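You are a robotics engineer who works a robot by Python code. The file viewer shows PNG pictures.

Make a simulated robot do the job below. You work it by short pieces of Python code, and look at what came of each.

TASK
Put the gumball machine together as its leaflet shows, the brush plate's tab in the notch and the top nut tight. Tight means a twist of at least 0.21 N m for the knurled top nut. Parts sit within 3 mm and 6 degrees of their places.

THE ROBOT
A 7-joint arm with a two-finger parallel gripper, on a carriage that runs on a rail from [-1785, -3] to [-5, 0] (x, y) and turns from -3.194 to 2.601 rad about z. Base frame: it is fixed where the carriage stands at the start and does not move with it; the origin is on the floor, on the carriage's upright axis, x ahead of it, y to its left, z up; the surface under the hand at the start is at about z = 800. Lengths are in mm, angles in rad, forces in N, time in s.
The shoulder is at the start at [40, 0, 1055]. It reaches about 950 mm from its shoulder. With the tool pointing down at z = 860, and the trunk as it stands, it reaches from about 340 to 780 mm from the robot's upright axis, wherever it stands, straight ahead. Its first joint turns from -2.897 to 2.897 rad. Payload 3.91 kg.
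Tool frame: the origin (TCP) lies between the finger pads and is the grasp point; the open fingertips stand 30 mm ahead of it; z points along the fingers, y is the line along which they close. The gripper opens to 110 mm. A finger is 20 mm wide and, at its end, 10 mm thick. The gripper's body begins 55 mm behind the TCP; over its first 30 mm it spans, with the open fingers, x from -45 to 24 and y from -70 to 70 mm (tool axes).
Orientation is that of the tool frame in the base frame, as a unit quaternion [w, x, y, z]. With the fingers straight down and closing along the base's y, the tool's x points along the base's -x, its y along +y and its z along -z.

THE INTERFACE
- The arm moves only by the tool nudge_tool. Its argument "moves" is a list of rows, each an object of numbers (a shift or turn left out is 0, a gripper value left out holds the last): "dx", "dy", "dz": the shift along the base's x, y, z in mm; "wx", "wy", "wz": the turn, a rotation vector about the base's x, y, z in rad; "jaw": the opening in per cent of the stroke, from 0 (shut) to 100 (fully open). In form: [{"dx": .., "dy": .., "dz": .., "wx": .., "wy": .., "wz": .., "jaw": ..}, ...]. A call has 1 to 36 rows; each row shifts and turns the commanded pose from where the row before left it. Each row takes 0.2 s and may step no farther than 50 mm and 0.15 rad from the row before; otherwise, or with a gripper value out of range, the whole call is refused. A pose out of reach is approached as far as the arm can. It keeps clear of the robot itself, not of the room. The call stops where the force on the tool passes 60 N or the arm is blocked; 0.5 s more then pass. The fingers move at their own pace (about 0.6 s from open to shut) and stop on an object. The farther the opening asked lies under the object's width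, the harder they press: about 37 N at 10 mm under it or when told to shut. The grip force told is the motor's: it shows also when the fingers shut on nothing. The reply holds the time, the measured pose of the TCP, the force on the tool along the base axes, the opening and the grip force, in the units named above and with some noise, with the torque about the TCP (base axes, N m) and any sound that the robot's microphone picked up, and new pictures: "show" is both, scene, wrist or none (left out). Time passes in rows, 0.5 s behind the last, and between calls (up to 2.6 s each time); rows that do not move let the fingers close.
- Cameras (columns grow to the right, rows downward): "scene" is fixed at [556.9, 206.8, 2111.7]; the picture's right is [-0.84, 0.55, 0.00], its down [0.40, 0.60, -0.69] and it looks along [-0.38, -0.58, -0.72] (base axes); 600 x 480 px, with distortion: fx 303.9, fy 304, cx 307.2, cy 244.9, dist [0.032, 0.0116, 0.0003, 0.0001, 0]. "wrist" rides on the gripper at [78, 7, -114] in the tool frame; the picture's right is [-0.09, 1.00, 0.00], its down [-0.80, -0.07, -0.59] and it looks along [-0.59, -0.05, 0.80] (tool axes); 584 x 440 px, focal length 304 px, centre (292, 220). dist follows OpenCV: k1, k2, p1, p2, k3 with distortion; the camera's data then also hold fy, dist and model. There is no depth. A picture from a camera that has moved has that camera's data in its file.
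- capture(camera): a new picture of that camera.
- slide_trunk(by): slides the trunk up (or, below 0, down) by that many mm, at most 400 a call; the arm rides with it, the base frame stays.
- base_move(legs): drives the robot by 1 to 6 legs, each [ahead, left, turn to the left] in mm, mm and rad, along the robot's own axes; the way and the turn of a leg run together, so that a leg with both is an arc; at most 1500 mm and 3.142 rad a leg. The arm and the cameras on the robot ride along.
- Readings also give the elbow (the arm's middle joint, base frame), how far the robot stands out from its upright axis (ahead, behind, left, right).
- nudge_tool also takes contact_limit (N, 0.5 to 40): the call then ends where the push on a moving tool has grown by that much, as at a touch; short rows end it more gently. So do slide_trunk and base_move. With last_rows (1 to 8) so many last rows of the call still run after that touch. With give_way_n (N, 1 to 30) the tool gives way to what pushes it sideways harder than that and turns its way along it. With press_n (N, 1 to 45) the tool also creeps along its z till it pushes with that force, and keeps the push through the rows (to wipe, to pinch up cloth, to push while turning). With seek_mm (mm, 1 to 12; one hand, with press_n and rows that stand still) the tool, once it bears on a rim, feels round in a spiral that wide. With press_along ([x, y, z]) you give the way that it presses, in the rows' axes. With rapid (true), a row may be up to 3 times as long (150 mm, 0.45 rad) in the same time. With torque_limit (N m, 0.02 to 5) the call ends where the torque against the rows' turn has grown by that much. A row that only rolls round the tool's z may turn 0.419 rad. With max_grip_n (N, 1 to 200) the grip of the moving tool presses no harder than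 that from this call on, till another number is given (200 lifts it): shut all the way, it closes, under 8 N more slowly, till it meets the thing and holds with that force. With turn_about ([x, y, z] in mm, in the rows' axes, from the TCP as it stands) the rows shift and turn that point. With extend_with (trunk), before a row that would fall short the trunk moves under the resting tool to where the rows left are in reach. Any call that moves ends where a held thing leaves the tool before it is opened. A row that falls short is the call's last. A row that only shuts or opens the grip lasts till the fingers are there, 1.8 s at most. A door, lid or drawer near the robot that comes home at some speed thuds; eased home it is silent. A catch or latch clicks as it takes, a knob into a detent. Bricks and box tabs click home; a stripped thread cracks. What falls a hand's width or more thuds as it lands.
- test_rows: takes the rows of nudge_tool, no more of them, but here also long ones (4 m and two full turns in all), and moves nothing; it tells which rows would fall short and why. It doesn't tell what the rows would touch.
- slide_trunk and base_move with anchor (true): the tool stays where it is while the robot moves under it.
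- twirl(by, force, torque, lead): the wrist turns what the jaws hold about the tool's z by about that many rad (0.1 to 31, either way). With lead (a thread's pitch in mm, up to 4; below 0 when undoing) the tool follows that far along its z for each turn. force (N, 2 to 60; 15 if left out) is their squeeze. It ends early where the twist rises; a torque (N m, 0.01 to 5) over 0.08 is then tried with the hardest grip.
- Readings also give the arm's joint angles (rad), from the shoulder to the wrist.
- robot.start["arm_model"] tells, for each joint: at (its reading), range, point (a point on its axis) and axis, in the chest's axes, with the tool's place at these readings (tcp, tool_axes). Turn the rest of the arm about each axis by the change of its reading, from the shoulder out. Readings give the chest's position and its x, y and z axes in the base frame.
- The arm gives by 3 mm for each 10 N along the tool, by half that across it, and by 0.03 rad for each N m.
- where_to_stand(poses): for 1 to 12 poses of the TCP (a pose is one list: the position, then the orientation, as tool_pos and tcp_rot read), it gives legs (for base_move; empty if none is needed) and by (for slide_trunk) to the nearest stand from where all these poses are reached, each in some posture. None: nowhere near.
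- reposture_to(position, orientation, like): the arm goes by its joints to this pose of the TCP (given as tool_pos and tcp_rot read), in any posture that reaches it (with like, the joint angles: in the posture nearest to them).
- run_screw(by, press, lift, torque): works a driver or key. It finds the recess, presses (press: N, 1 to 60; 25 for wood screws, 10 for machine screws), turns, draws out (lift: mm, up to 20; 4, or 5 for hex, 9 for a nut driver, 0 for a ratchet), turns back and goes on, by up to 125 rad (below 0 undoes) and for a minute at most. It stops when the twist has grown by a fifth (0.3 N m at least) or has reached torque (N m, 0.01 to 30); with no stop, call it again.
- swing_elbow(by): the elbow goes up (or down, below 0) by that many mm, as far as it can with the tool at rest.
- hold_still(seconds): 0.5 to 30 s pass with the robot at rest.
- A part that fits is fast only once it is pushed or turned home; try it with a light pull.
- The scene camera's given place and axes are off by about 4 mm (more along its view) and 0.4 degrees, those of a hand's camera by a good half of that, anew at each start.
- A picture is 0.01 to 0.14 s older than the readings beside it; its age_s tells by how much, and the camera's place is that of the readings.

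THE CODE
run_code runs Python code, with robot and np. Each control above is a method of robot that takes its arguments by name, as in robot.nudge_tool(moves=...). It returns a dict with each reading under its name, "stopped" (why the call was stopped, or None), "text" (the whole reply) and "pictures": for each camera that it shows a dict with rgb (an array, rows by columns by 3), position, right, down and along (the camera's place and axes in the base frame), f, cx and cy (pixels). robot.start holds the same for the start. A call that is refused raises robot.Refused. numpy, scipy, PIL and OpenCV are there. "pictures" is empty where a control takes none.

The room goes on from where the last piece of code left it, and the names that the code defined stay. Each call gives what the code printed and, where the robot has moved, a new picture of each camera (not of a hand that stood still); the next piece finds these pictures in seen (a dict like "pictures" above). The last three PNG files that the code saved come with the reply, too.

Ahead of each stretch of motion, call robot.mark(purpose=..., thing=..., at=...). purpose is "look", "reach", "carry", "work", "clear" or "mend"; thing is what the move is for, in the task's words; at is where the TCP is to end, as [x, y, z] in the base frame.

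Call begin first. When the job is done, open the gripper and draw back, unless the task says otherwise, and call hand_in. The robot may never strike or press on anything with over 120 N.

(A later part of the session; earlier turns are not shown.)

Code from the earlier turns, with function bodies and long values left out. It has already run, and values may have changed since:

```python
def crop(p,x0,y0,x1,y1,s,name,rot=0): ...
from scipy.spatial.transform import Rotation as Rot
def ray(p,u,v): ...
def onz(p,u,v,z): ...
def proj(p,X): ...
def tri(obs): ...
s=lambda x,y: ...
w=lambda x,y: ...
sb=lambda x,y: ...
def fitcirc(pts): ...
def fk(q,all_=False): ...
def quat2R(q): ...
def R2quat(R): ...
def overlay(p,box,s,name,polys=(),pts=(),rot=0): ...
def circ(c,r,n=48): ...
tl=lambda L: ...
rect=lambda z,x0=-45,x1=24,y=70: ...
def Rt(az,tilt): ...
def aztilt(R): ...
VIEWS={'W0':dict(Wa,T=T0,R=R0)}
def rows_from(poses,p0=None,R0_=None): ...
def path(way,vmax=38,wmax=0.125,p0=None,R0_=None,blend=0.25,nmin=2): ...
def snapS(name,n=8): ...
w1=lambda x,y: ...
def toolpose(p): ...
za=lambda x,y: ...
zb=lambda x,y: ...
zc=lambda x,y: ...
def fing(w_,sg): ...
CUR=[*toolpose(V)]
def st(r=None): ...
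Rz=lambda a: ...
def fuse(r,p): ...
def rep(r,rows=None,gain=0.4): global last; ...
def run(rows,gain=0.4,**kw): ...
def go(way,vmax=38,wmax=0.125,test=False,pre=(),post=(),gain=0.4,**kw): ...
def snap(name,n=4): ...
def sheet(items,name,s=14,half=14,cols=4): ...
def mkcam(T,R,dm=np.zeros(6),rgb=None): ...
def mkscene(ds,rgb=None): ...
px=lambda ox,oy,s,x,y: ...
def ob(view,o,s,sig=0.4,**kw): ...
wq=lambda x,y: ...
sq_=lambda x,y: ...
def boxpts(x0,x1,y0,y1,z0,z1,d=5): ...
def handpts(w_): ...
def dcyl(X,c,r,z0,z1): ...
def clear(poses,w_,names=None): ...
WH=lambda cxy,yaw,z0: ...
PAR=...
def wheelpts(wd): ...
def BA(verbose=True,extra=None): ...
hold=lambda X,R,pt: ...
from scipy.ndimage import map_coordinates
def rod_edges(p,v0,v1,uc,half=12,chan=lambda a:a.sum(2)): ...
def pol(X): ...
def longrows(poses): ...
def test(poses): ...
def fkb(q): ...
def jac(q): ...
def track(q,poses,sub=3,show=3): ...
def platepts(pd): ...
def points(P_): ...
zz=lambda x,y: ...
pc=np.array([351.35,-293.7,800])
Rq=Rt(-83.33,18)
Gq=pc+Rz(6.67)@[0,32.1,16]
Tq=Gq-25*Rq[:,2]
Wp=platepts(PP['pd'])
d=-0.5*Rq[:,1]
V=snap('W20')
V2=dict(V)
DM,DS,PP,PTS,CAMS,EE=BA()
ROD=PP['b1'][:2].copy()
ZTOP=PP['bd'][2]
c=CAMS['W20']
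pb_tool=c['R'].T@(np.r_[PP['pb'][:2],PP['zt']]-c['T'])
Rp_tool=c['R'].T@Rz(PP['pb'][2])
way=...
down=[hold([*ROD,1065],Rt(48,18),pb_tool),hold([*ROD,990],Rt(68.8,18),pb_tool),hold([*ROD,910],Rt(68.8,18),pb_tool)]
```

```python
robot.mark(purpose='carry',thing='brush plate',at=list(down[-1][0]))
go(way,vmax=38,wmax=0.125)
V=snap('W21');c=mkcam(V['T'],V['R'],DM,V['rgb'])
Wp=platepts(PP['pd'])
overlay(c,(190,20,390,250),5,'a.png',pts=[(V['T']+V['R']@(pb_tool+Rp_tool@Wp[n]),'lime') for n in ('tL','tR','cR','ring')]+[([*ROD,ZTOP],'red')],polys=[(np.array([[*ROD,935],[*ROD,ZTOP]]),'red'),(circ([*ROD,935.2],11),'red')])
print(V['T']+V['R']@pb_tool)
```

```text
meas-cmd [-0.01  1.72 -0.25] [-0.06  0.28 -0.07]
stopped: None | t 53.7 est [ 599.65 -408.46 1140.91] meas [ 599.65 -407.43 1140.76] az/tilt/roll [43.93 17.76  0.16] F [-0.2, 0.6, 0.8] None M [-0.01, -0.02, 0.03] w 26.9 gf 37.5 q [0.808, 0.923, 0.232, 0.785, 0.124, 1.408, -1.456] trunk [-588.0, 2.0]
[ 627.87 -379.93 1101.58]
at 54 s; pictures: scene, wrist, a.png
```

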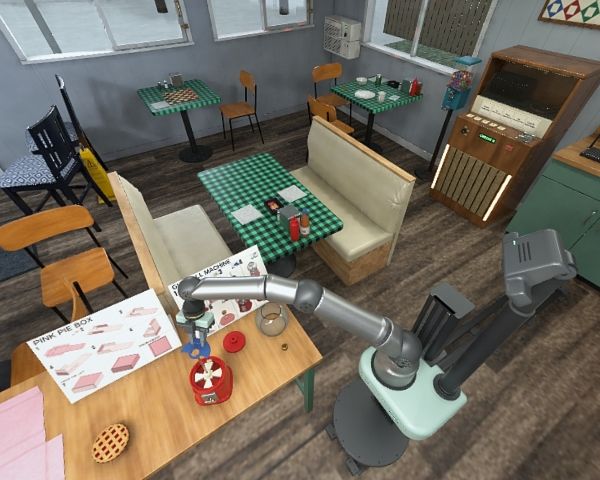

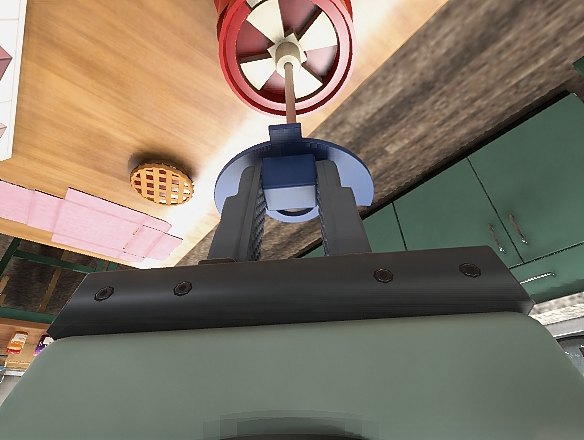

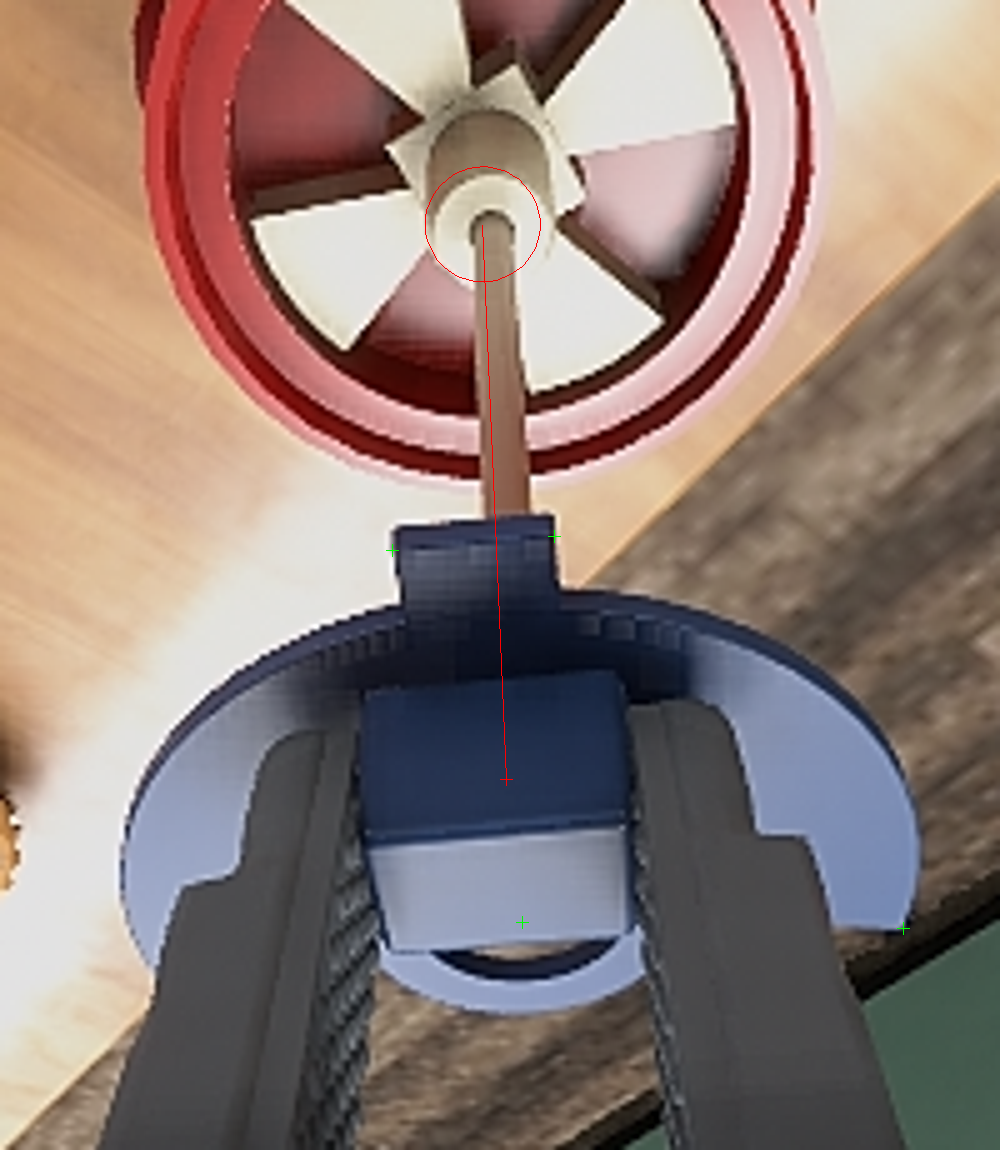

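```python
ob('W21',(190,20),5,sig=0.5,d_v0m=(252,220),d_v0p=(345,352),d_v1m=(530,395),d_v1p=(665,320),d_v2m=(735,128),d_hub=(492,230),d_s1=(585,200),d_s2=(517,62),d_s3=(385,148))
DM,DS,PP,PTS,CAMS,EE=BA(False);ROD=PP['b1'][:2].copy();print(ROD,PP['wdy'],CAMS['W21']['T']-VIEWS['W21']['T'])
CUR[0]=0.5*(CUR[0]+CAMS['W21']['T'])
Rn=Rt(68.7,18)
down=[hold([*ROD,1068],Rt(47,18),pb_tool),hold([*ROD,985],Rn,pb_tool),hold([*ROD,946],Rn,pb_tool)]
go(down,vmax=18,wmax=0.09)
V=snap('W22');c=mkcam(V['T'],V['R'],DM,V['rgb'])
NT=lambda z:np.r_[ROD,z]+np.array([[-8.8,-51,0],[-8.8,-60.5,0],[8.8,-60.5,0],[8.8,-51,0]])@Rz(-21.2).T
overlay(c,(170,40,410,250),5.4,'a.png',pts=[(V['T']+V['R']@(pb_tool+Rp_tool@Wp[n]),'lime') for n in ('tL','tR','cR','ring')],polys=[(NT(917),'yellow'),(circ([*ROD,917],51.4),'yellow'),(circ([*ROD,924],65.5),'yellow')])
print(V['T']+V['R']@pb_tool)
```

```text
[ 627.66 -380.97] [-21.13 900.39] [-0.03 -0.65 -0.2 ]
meas-cmd [-1.39  0.08  1.81] [-0.19 -0.25  0.12]
stopped: None | t 56.1 est [ 612.84 -417.85  985.74] meas [ 612.   -417.8   986.82] az/tilt/roll [68.83 17.91 -0.3 ] F [-0.5, -0.5, -0.5] None M [0.0, 0.01, 0.01] w 26.9 gf 37.3 q [0.798, 1.227, 0.279, 0.62, 0.035, 1.403, -1.897] trunk [-588.0, 2.0]
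[ 626.35 -380.99  947.75]
at 56 s; pictures: scene, wrist, a.png
```

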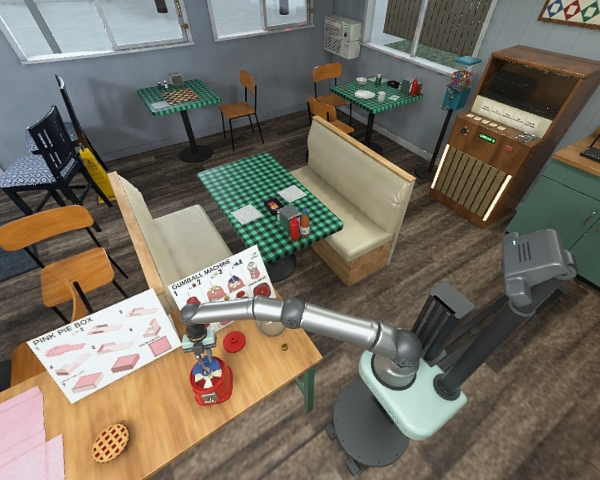

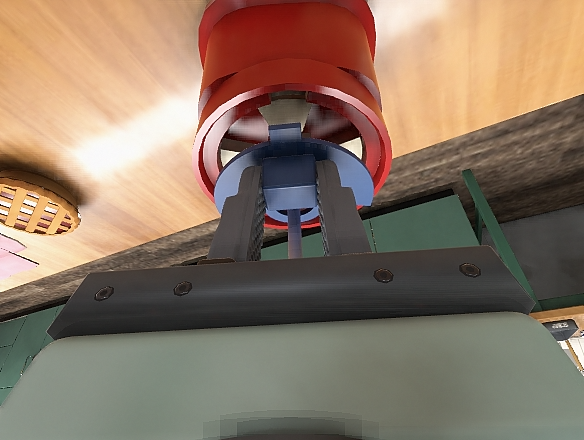

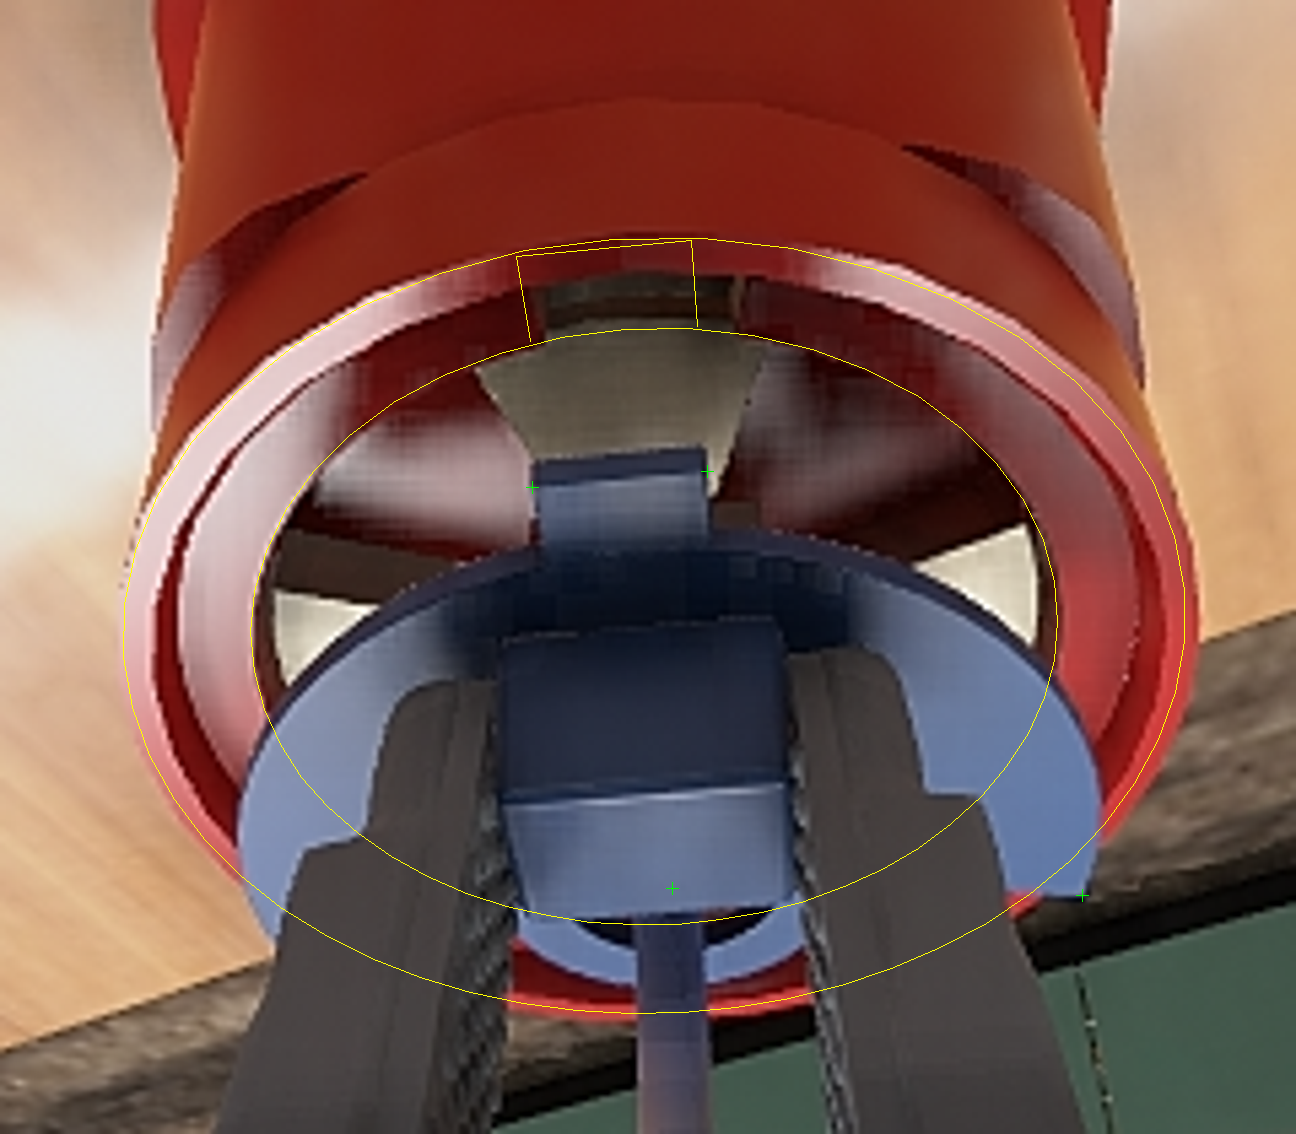

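```python
V2=snap('W22',8);V2=dict(V2);V2['rgb']=(255*(V2['rgb']/255.)**0.55).astype(np.uint8)
crop(V2,250,78,330,142,15,'a.png')
W9=dict(VIEWS['W8']);crop(W9,195,45,245,100,16,'b.png')
W9=dict(VIEWS['W17']);W9['rgb']=(255*(W9['rgb']/255.)**0.7).astype(np.uint8);crop(W9,222,122,282,166,16,'c.png')
```

```text
at 56 s; pictures: a.png, b.png, c.png
```

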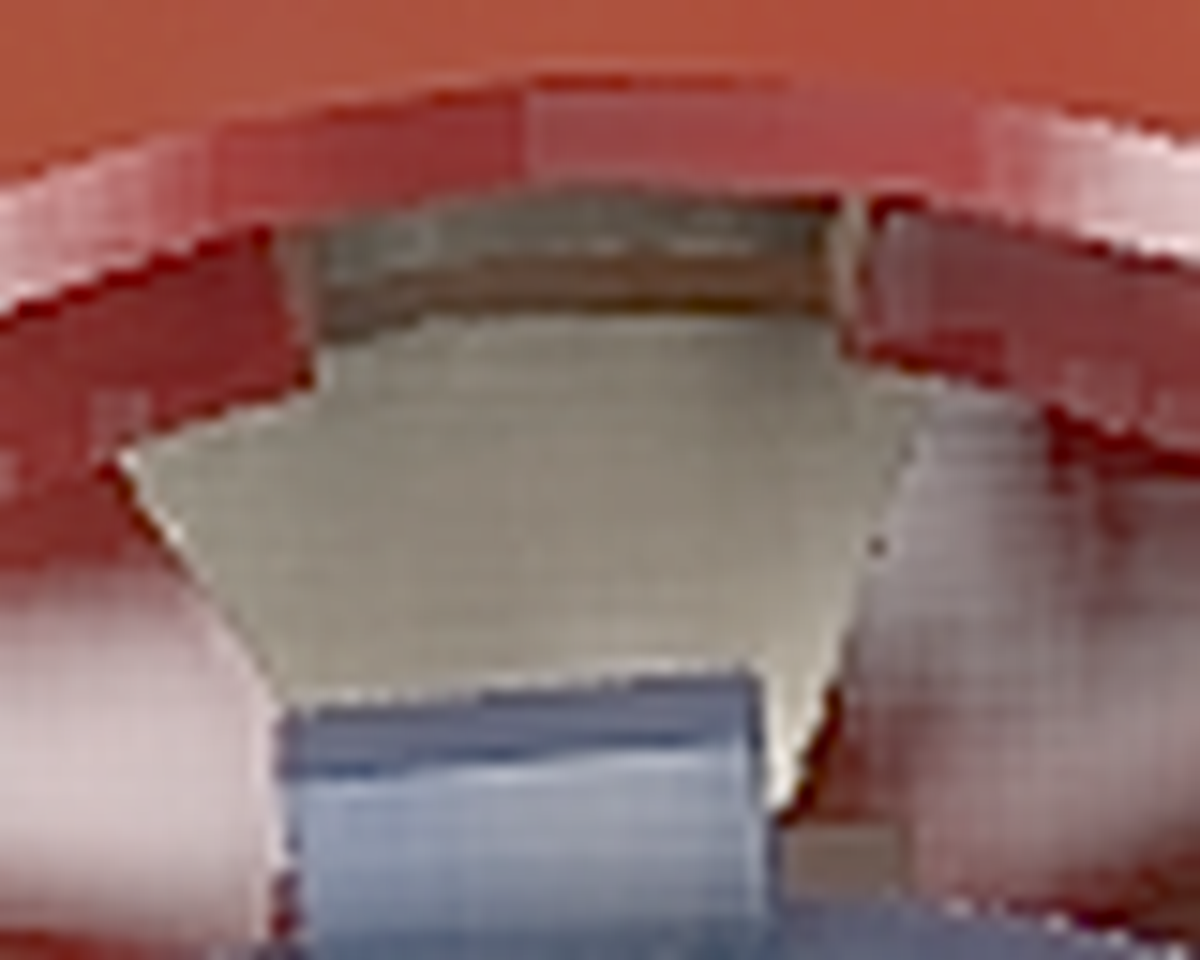

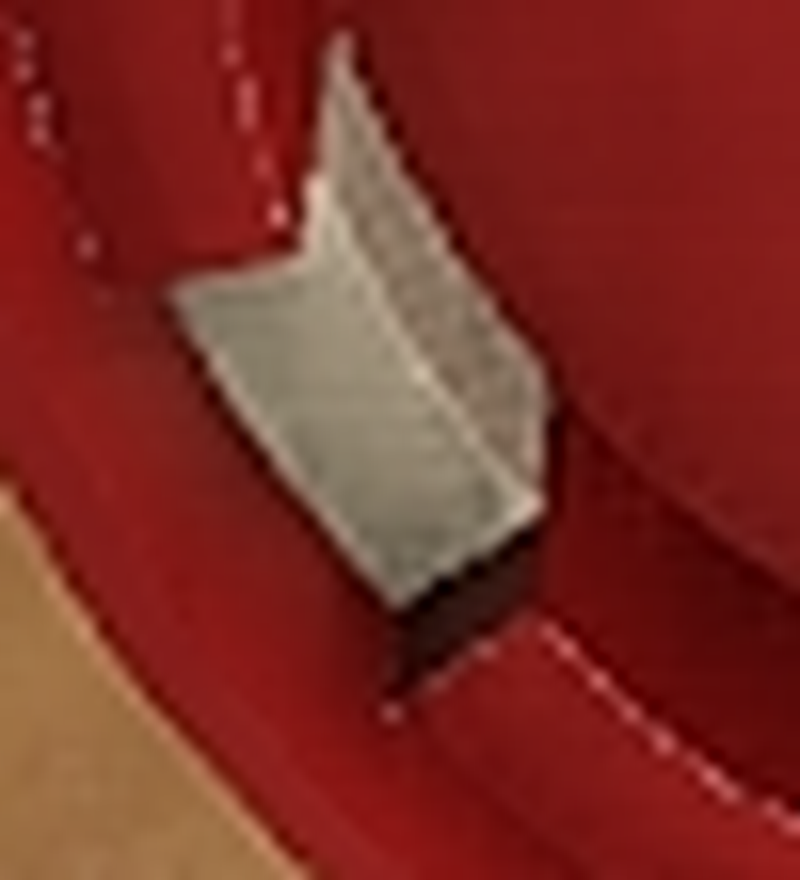

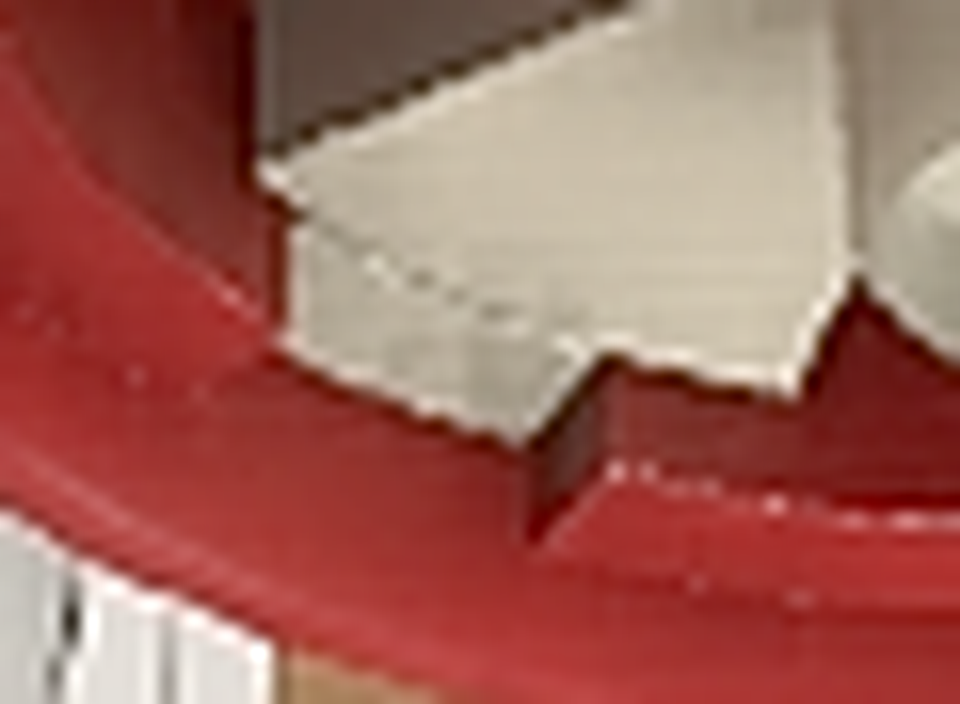

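```python
def circ_edges(c,center,r,angs,chan,sg,span=3.0,minc=6):
    g=chan(c['rgb'].astype(float));out=[]
    for a in np.radians(angs):
        X=lambda rr,aa:np.array(center)+rr*np.array([np.cos(aa),np.sin(aa),0])
        u=proj(c,X(r,a))[0];t=proj(c,X(r,a+0.01))[0]-u;n=np.array([t[1],-t[0]]);n/=np.linalg.norm(n)
        if n@(proj(c,X(r+1,a))[0]-u)<0: n=-n
        if not(4<u[0]<580 and 4<u[1]<250): continue
        s_=np.arange(-span-1,span+1.01,0.25);tt=t/np.linalg.norm(t)
        pr=np.mean([map_coordinates(g,[(u[1]+k*tt[1]+s_*n[1]),(u[0]+k*tt[0]+s_*n[0])],order=1) for k in (-1,0,1)],0)
        d=sg*(pr[8:]-pr[:-8]);k=np.argmax(d)
        if d[k]<minc or k in (0,len(d)-1): continue
        w_=np.clip(d-0.6*d[k],0,None);out.append(u+n*(w_@s_[4:-4])/w_.sum())
    return np.array(out)
CO=[]
def cob(view,name,pts,sig=0.6):
    for u,v in pts: CO.append((view,name,u,v,sig))
red=lambda a:(a[...,0]-a[...,1])/(a[...,0]+a[...,1]+10)*200
for k,angs in (('W9',np.arange(-125,45,14)),('W17',np.arange(-150,25,14))):
    cob(k,'rim',circ_edges(CAMS[k],[*ROD,924],65.8,angs,red,-1))
cob('W17','rim',[px(180,20,6,*q) for q in [(680,140),(350,210),(1050,235)]])
cob('W17','well',[px(180,20,6,*q) for q in [(680,226),(1096,500),(620,808),(228,520),(400,305),(950,290),(930,730),(290,690)]])
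cob('W21','well',[px(190,20,5,*q) for q in [(228,150),(255,275),(400,400),(600,395),(720,270),(748,130)]])
cob('W21','rim',[px(190,20,5,*q) for q in [(141,150),(185,330),(300,445)]])
cob('W22','rim',[px(170,40,5.4,*q) for q in [(620,237),(400,287),(200,436),(165,800),(1198,600),(1150,780),(1080,385),(900,272),(560,1016),(780,1014)]])
cob('W22','well',[px(170,40,5.4,*q) for q in [(255,630),(1057,620),(1015,490),(310,480)]])
PAR['rimp']=[65.8,924,51.4,917];PAR['notch']=[-124.5,-102.6];
_points3=points
def points(P_):
    pts=_points3(P_);b=P_['b1']
    for n,a in zip(('nA','nB'),np.radians(P_['notch'])): pts[n]=np.array([b[0]+P_['rimp'][2]*np.cos(a),b[1]+P_['rimp'][2]*np.sin(a),P_['rimp'][3]])
    return pts
ob('W22',(250,78),15,sig=0.5,nB=(312,385),nA=(855,355));ob('W22',(170,40),5.4,d_v0m=(275,592),d_v2p=(1028,523))
ob('W17',(222,122),16,sig=0.6,nB=(612,468),nA=(285,345))
def extra(P_,pts,cams):
    r=[]
    for k,n,u,v,sg in CO:
        rr,z=(P_['rimp'][0:2] if n=='rim' else P_['rimp'][2:4]);c_=cams[k]
        X=onz(c_,u,v,z);d=X[:2]-P_['b1'][:2];a=np.arctan2(d[1],d[0])
        Y=lambda a:np.array([P_['b1'][0]+rr*np.cos(a),P_['b1'][1]+rr*np.sin(a),z])
        p_=proj(c_,[Y(a),Y(a+1e-3)]);t=p_[1]-p_[0];t/=np.linalg.norm(t);e=np.array([u,v])-p_[0]
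        r.append((e[0]*t[1]-e[1]*t[0])/sg)
    return [np.array(r)]
DM,DS,PP,PTS,CAMS,EE=BA(extra=extra);ROD=PP['b1'][:2].copy()
c=CAMS['W22'];print(c['T'],aztilt(c['R']),'ring at',c['T']+c['R']@pb_tool,'rod',ROD)
tb=c['T']+c['R']@(pb_tool+Rp_tool@[0,56,0]);print('tab',pol(tb),'notch',np.mean(PP['notch']))
```

```text
chi2 208.5426567719868 322
dm [ 2.29  1.58 -1.12] [-0.19 -0.13  0.17] [0.32 0.35 0.4 ]
ds [ 0.61 -0.08  2.27] [0.13 0.05 0.17]
b0 [ 645.6  -419.64    0.2 ] [0.45 0.39 0.65]
b1 [ 627.54 -381.03  -21.26] [0.31 0.31 0.92]
bd [   7.67  909.18 1081.32] [0.07 0.55 0.43]
wd [49.67 19.76 11.22 35.33 20.75] [0.12 0.05 0.09 0.17 0.11]
wa [ 481.27 -370.1    -2.66] [0.44 0.38 0.19]
wb [ 424.41 -379.74    8.39] [0.53 0.49 0.15]
wc [ 424.66 -380.58    8.2 ] [0.67 0.64 0.18]
zt [800.37] [0.43]
lid [ 485.35 -510.13  831.14] [0.5  0.62 0.78]
wdy [-20.94 900.35] [0.18 0.52]
pd [48.63 -7.44  3.5   7.78 58.5  13.61 23.03 40.95 24.45] [0.23 0.64 0.18 0.07 0.61 0.07 0.61 0.6  0.26]
pa [ 350.96 -293.69    6.69] [0.37 0.68 0.17]
nut [ 306.14 -360.72  818.9 ] [0.5  0.67 0.73]
pb [ 351.26 -294.21    6.62] [0.61 0.92 0.24]
rimp [ 66.26 925.01  51.37 917.82] [0.18 0.48 0.15 0.51]
notch [-125.51 -102.65] [0.33 0.33]
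bad []
[ 612.17 -417.91  986.78] (np.float64(68.79), np.float64(17.83), np.float64(-0.29)) ring at [ 626.52 -381.16  947.65] rod [ 627.54 -381.03]
tab [[  56.49 -112.01]] notch -114.08249849975435
at 56 s; pictures: none, as the robot has not moved
```

```python
CUR[0],CUR[1]=c['T'].copy(),c['R'].copy()
Rn=Rot.from_rotvec([0,0,np.radians(-2.9)]).as_matrix()@CUR[1]
Rn=Rot.from_matrix(np.array([Rn,Rt(65.9,18)])).mean().as_matrix()
ps=[hold([*ROD,z],Rn,pb_tool) for z in (942,938,935,932,928,924,920,917,914,912,910,908,906)]
ps=[(0.5*(CUR[0]+ps[0][0]),Rot.from_matrix(np.array([Rn,CUR[1]])).mean().as_matrix())]+ps
r=run(rows_from(ps),contact_limit=5)
V=snap('W23');c=mkcam(V['T'],V['R'],DM,V['rgb']);print('plate bottom',V['T']+V['R']@pb_tool)
V2=dict(V);V2['rgb']=(255*(V2['rgb']/255.)**0.7).astype(np.uint8)
crop(V2,170,70,410,260,5.4,'a.png')
```

```text
stopped: stopped in row 13: the force on the tool changed by as much as was asked; the commanded pose now lies on the row's line, as far along as the tool got | t 59.2 est [ 611.96 -418.95  950.1 ] meas [ 611.96 -418.95  950.1 ] az/tilt/roll [65.96 18.18  0.07] F [0.9, 0.5, -0.2] None M [-0.01, -0.01, 0.01] w 26.9 gf 36.5 q [0.803, 1.262, 0.276, 0.651, 0.044, 1.333, -1.868] trunk [-588.0, 2.0]
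plate bottom [ 627.98 -382.63  911.21]
at 59 s; pictures: scene, wrist, a.png
```

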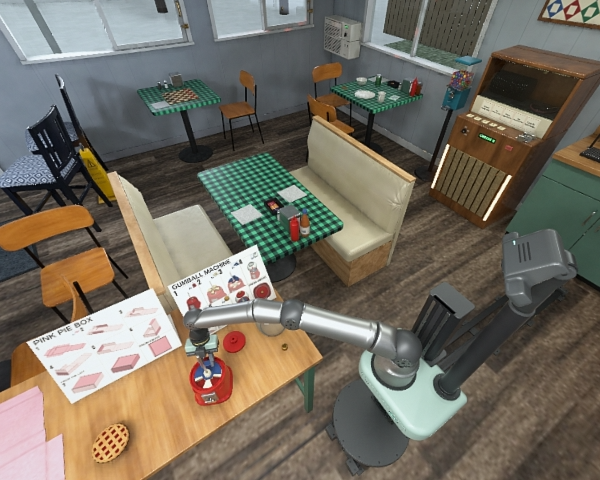

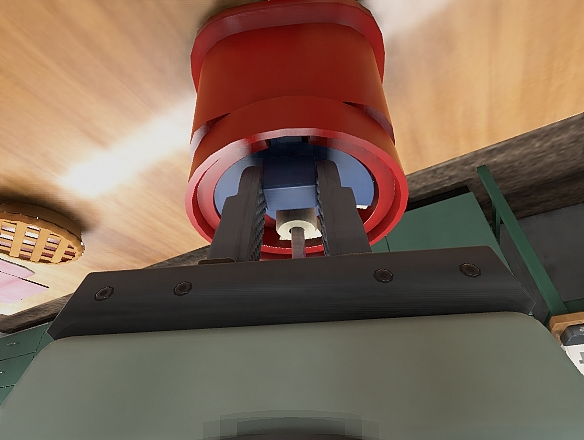

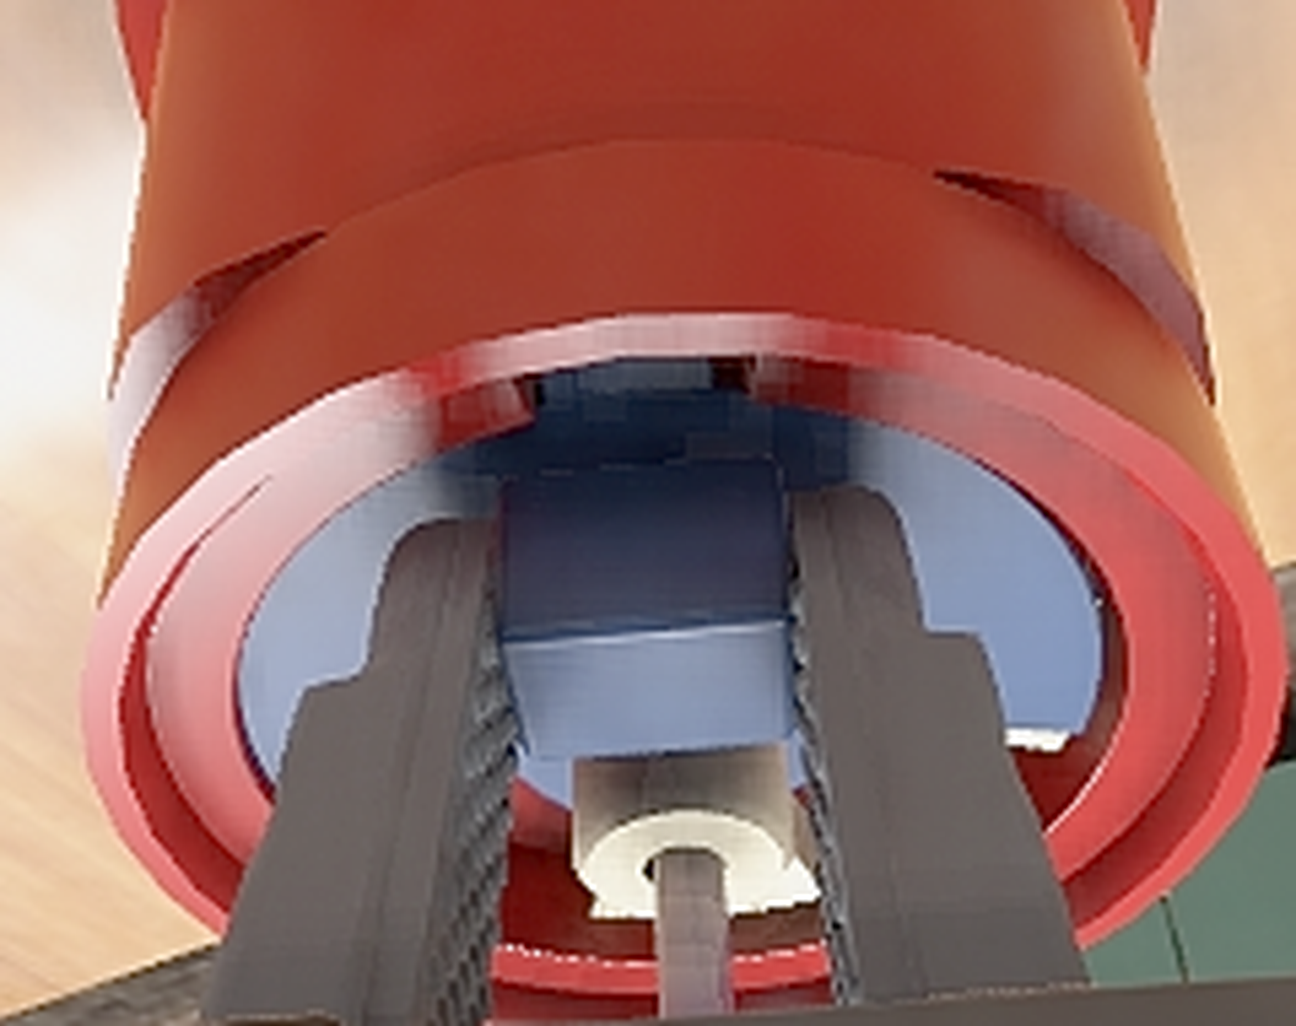

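```python
T,R=st()
way=[(T+[-1,-2,38],R,42),(np.array([575,-428,1045.]),Rt(50,13),100)]
robot.mark(purpose='clear',thing='brush plate',at=list(way[-1][0]))
ps=path(way,vmax=26);clear(ps[:2],46,['base','rod']);clear(ps[2:],110,['base','rod'])
go(way,test=True)
go(way,vmax=26,pre=[dict(jaw=34)])
V=snap('W24');c=mkcam(V['T'],V['R'],DM,V['rgb'])
crop(V,170,30,400,230,5.5,'a.png')
```

```text
{'base': (1.1, 0), 'rod': (12.0, 0)}
{'base': (42.1, 0), 'rod': (17.3, 0)}
5 every row is in reach
meas-cmd [-0.5   2.73  0.15] [-0.06 -0.19 -0.43]
stopped: None | t 61.1 est [ 574.8  -426.91 1045.06] meas [ 574.5  -425.27 1045.15] az/tilt/roll [49.57 13.08 -0.18] F [0.2, 0.8, 0.6] None M [0.02, 0.04, 0.04] w 110.1 gf 0.0 q [0.834, 0.962, 0.208, 0.965, 0.061, 1.225, -1.602] trunk [-588.0, 2.0]
at 61 s; pictures: scene, wrist, a.png
```

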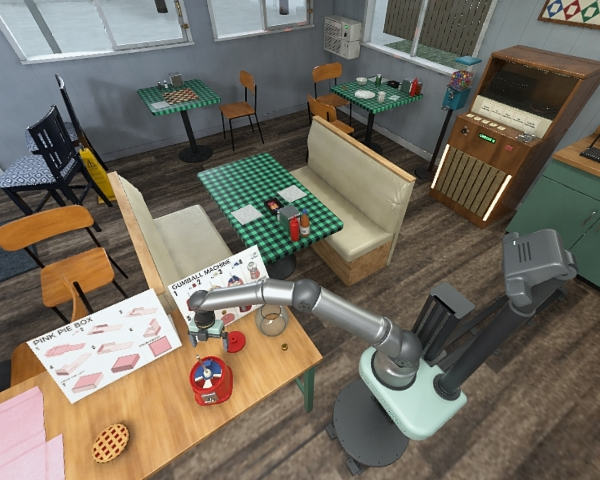

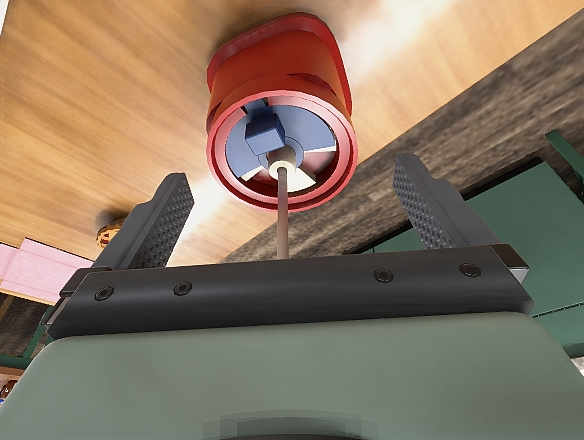

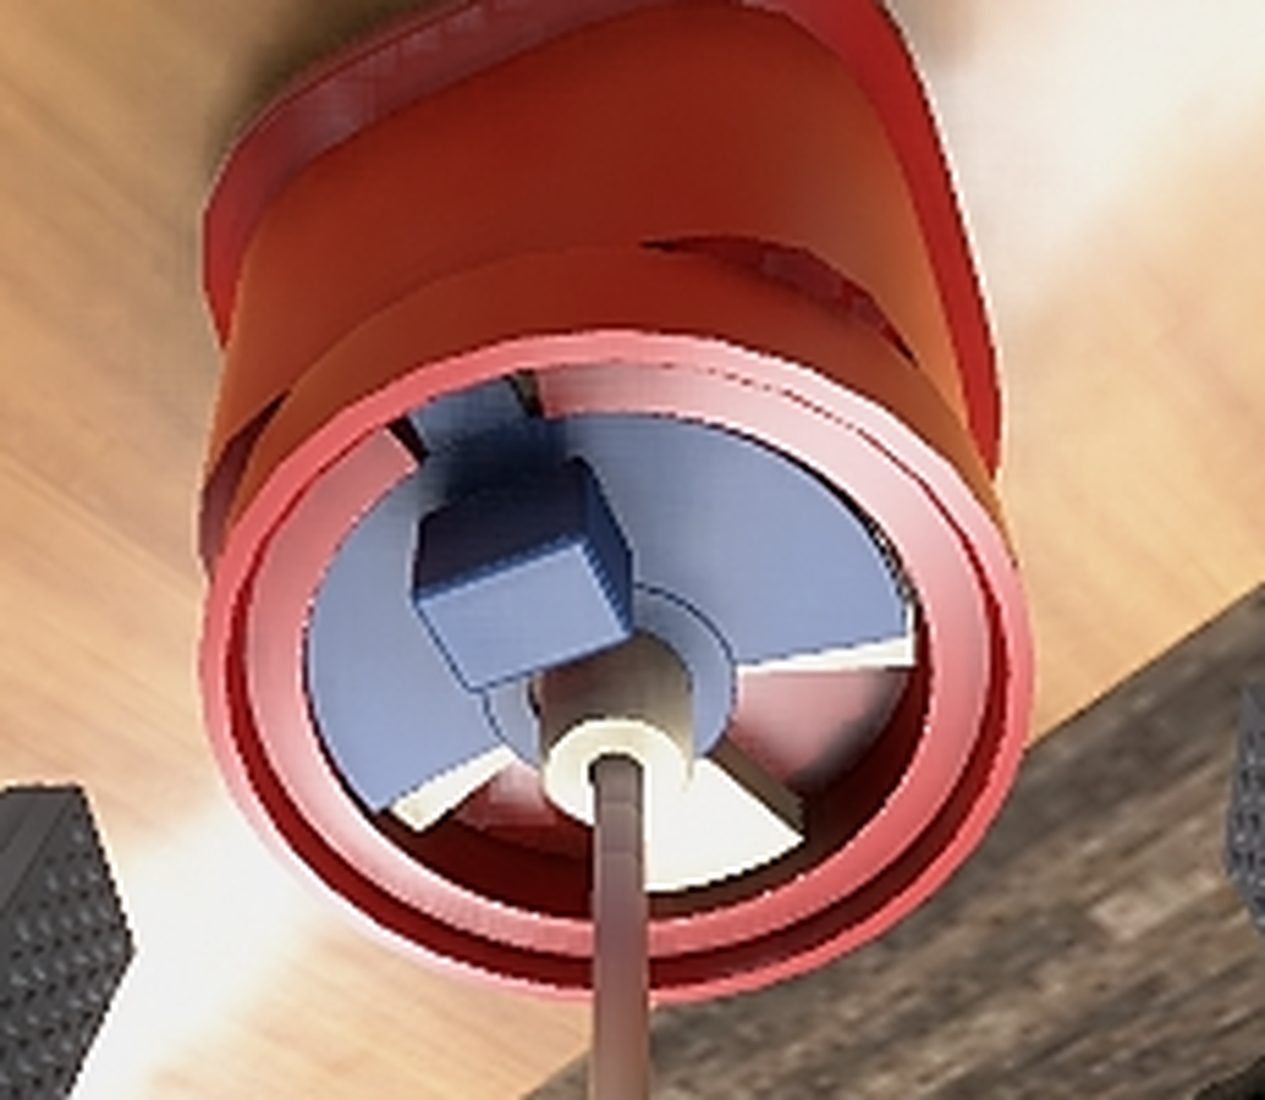

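```python
Rg=Rt(10,0);GC=np.array([297.,-489.])
robot.mark(purpose='reach',thing='globe',at=[*GC,951])
way=[([400,-470,1040],Rt(22,3),100),([*GC,1000],Rg,100)]
clear(path(way),110,['globe','rod','lid','base'])
go(way,vmax=38)
V=snap('W25');c=mkcam(V['T'],V['R'],DM,V['rgb'])
overlay(c,(160,0,410,230),5,'a.png',polys=[(circ([*GC,927],45.5),'lime'),(circ([*GC,800.4],60.3),'yellow')])
```

```text
{'globe': (43.7, 8), 'rod': (52.3, 0), 'lid': (172.0, 6), 'base': (90.1, 0)}
meas-cmd [-1.21 -0.64  1.09] [ 0.23  0.12 -0.05]
stopped: None | t 63.4 est [ 296.52 -489.25 1000.44] meas [ 295.79 -489.64 1001.09] az/tilt/roll [ 9.95 -0.08  0.24] F [1.0, -0.1, -0.5] None M [0.02, -0.04, 0.0] w 110.1 gf 0.1 q [1.045, 0.658, -0.061, 1.653, 0.051, 0.834, -1.302] trunk [-588.0, 2.0]
at 63 s; pictures: scene, wrist, a.png
```

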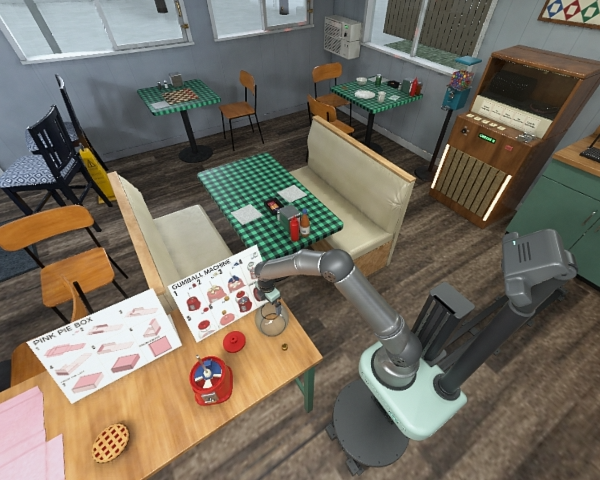

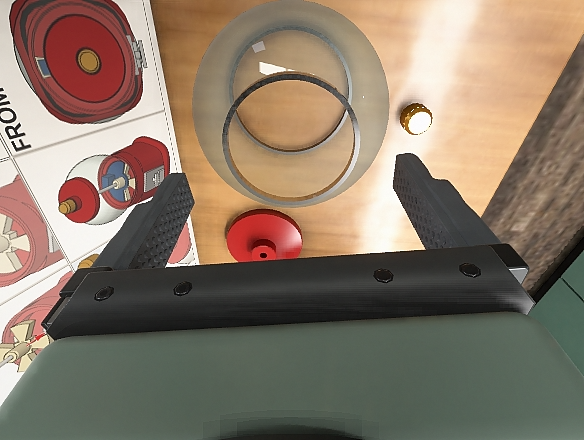

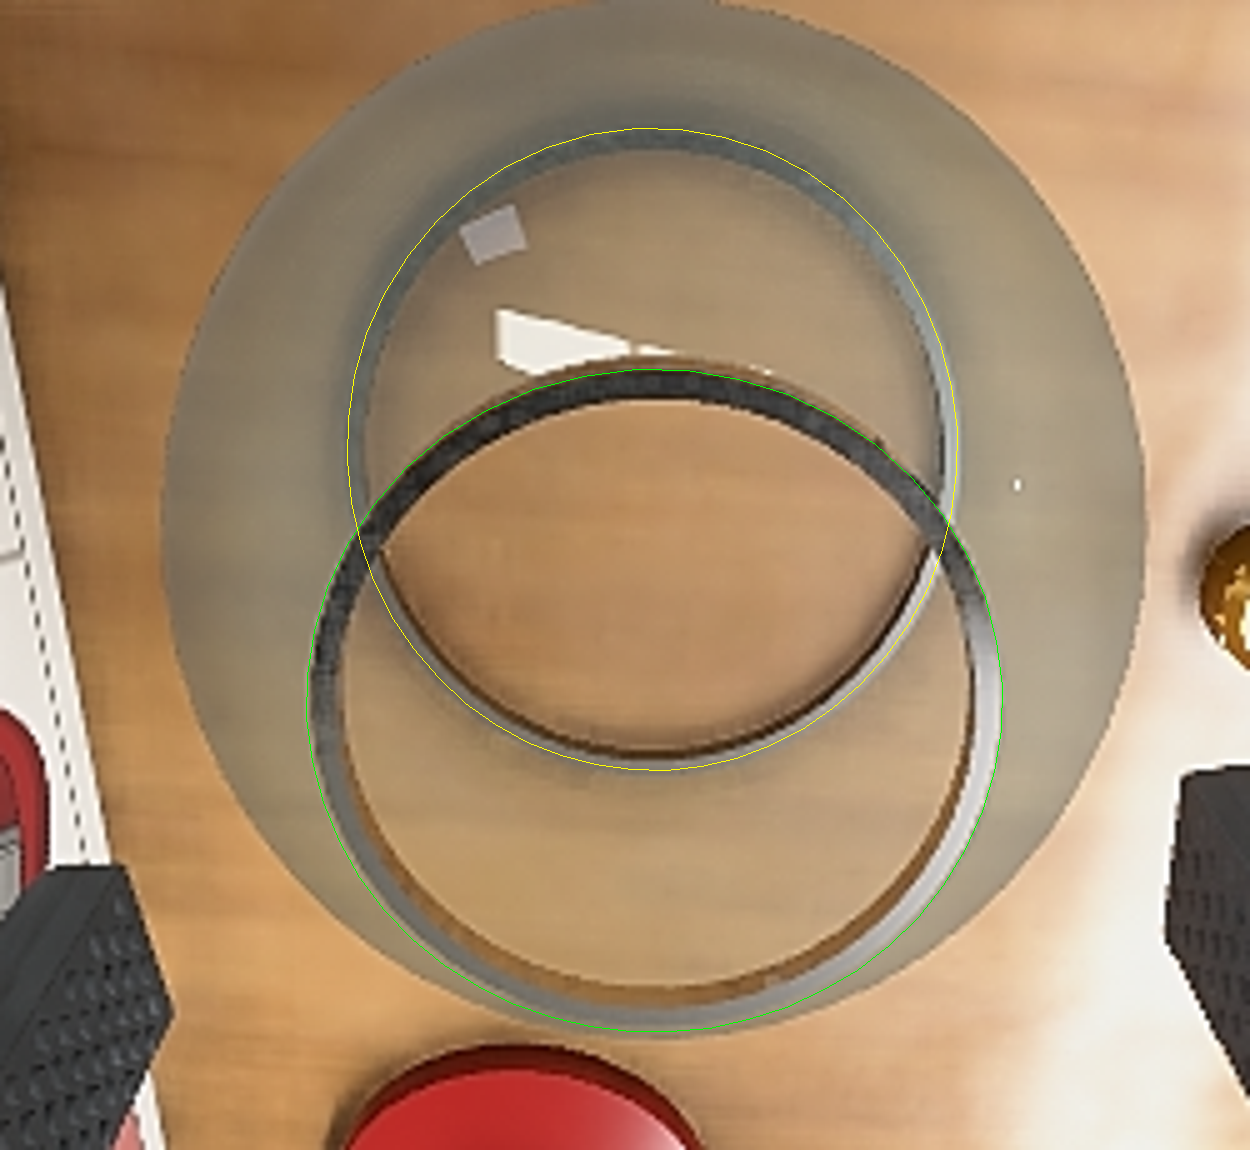

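```python
zz=lambda x,y:(c,*px(160,0,5,x,y))
for z in (925,927,929):
    print(z,'outer',fitcirc([onz(*zz(*q),z) for q in [(655,370),(1001,705),(655,1033),(310,705),(420,462),(890,456),(890,950),(420,948)]]),'inner',fitcirc([onz(*zz(*q),z) for q in [(655,401),(973,700),(655,1009),(338,705)]]))
for z in (918,920,922): print(z,pol_:=[round(float(np.linalg.norm(onz(*zz(*q),z)[:2]-GC)),1) for q in [(655,355),(655,985)]])
D=np.array([ray(*zz(*q))[1] for q in [(161,540),(1147,520),(300,175),(1000,160),(300,888),(1020,870)]])
a=np.linalg.lstsq(D,np.ones(len(D)),rcond=None)[0];cosal=1/np.linalg.norm(a);a*=cosal
for t in (262,267,272): print(c['position']+a*t,t*np.sqrt(1-cosal**2))
sheet([('W25',416,120),('W25',263,248)],'a.png',s=12,half=22)
crop(V,0,0,200,260,4.5,'b.png',rot=-90)
```

```text
925 outer (array([ 298.13, -488.65]), np.float64(45.98), 0.24) inner (array([ 297.46, -488.82]), np.float64(42.08), 0.11)
927 outer (array([ 297.27, -488.73]), np.float64(45.5), 0.23) inner (array([ 296.6, -488.9]), np.float64(41.64), 0.11)
929 outer (array([ 296.41, -488.81]), np.float64(45.02), 0.23) inner (array([ 295.75, -488.97]), np.float64(41.2), 0.11)
918 [45.4, 42.8]
920 [45.7, 41.6]
922 [46.1, 40.3]
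[ 294.78 -489.01  866.62] 75.98704405055838
[ 296.28 -488.88  861.85] 77.43717847900416
[ 297.79 -488.74  857.08] 78.88731290744992
at 63 s; pictures: a.png, b.png
```

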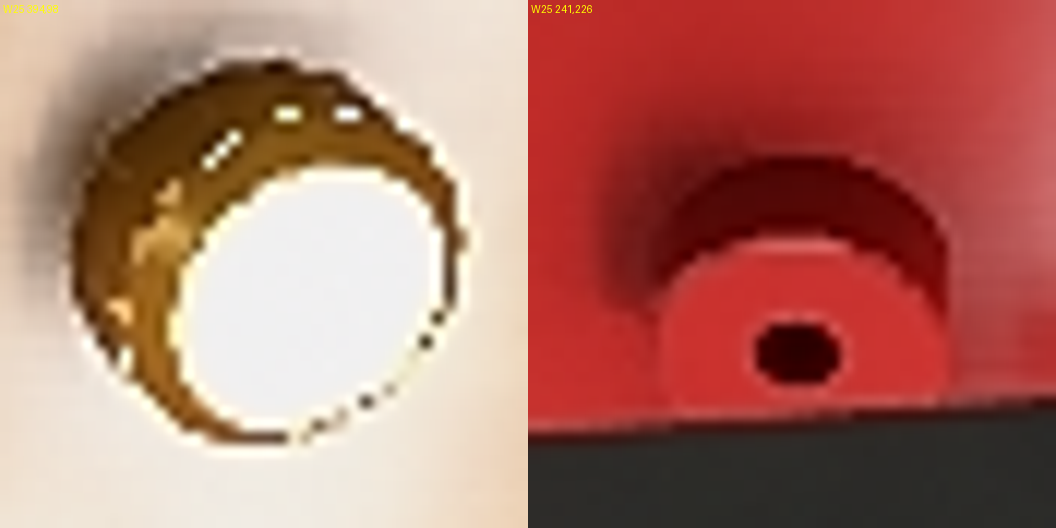

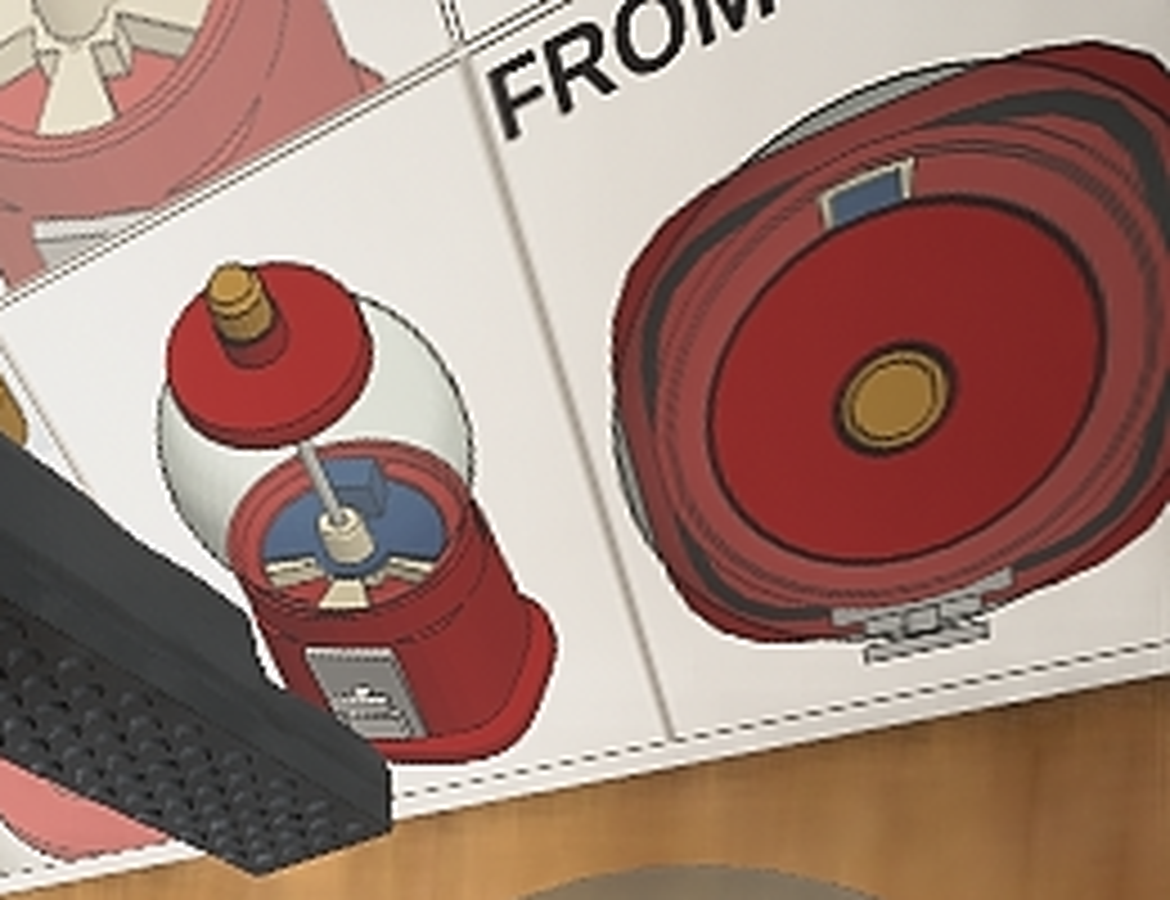

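```python
ob('W25',(394,98),12,nut=(305,303));ob('W25',(241,226),12,lid=(798-528,353))
# neck centre in the tool frame as the picture shows it
gc=np.array([296.95,-488.8,927]);d=gc-V['T'];print(d)
CUR[0]=np.array([V['T'][0],V['T'][1],CUR[0][2]])
Rg=Rt(10,0)
go([([*gc[:2],963],Rg,88)],vmax=16)
r=run([dict(dz=-2.5)]*3+[dict(dz=-1.5)]*7,contact_limit=3)
V=snap('W26');c=mkcam(V['T'],V['R'],DM,V['rgb'])
overlay(c,(150,40,430,260),4.5,'a.png',polys=[(circ([*gc[:2],927],45.5),'lime')])
```

```text
[  1.16   0.84 -74.09]
meas-cmd [-0.21  0.05  0.33] [ 0.21  0.13 -0.04]
stopped: None | t 64.7 est [ 296.86 -488.78  963.13] meas [ 296.74 -488.75  963.33] az/tilt/roll [ 9.96 -0.09  0.23] F [0.5, 1.1, 0.4] None M [0.01, -0.02, 0.02] w 97.3 gf 0.1 q [1.045, 0.721, -0.058, 1.665, 0.054, 0.761, -1.302] trunk [-588.0, 2.0]
meas-cmd [ 1.65 -0.16  0.94] [-0.09  0.02 -0.01]
stopped: None | t 67.1 est [ 297.53 -488.84  945.51] meas [ 298.52 -488.94  946.08] az/tilt/roll [ 9.97 -0.07  0.01] F [-0.1, 0.0, 1.2] None M [-0.12, 0.02, -0.01] w 97.3 gf 0.1 q [1.044, 0.752, -0.054, 1.667, 0.056, 0.724, -1.3] trunk [-588.0, 2.0]
at 67 s; pictures: scene, wrist, a.png
```

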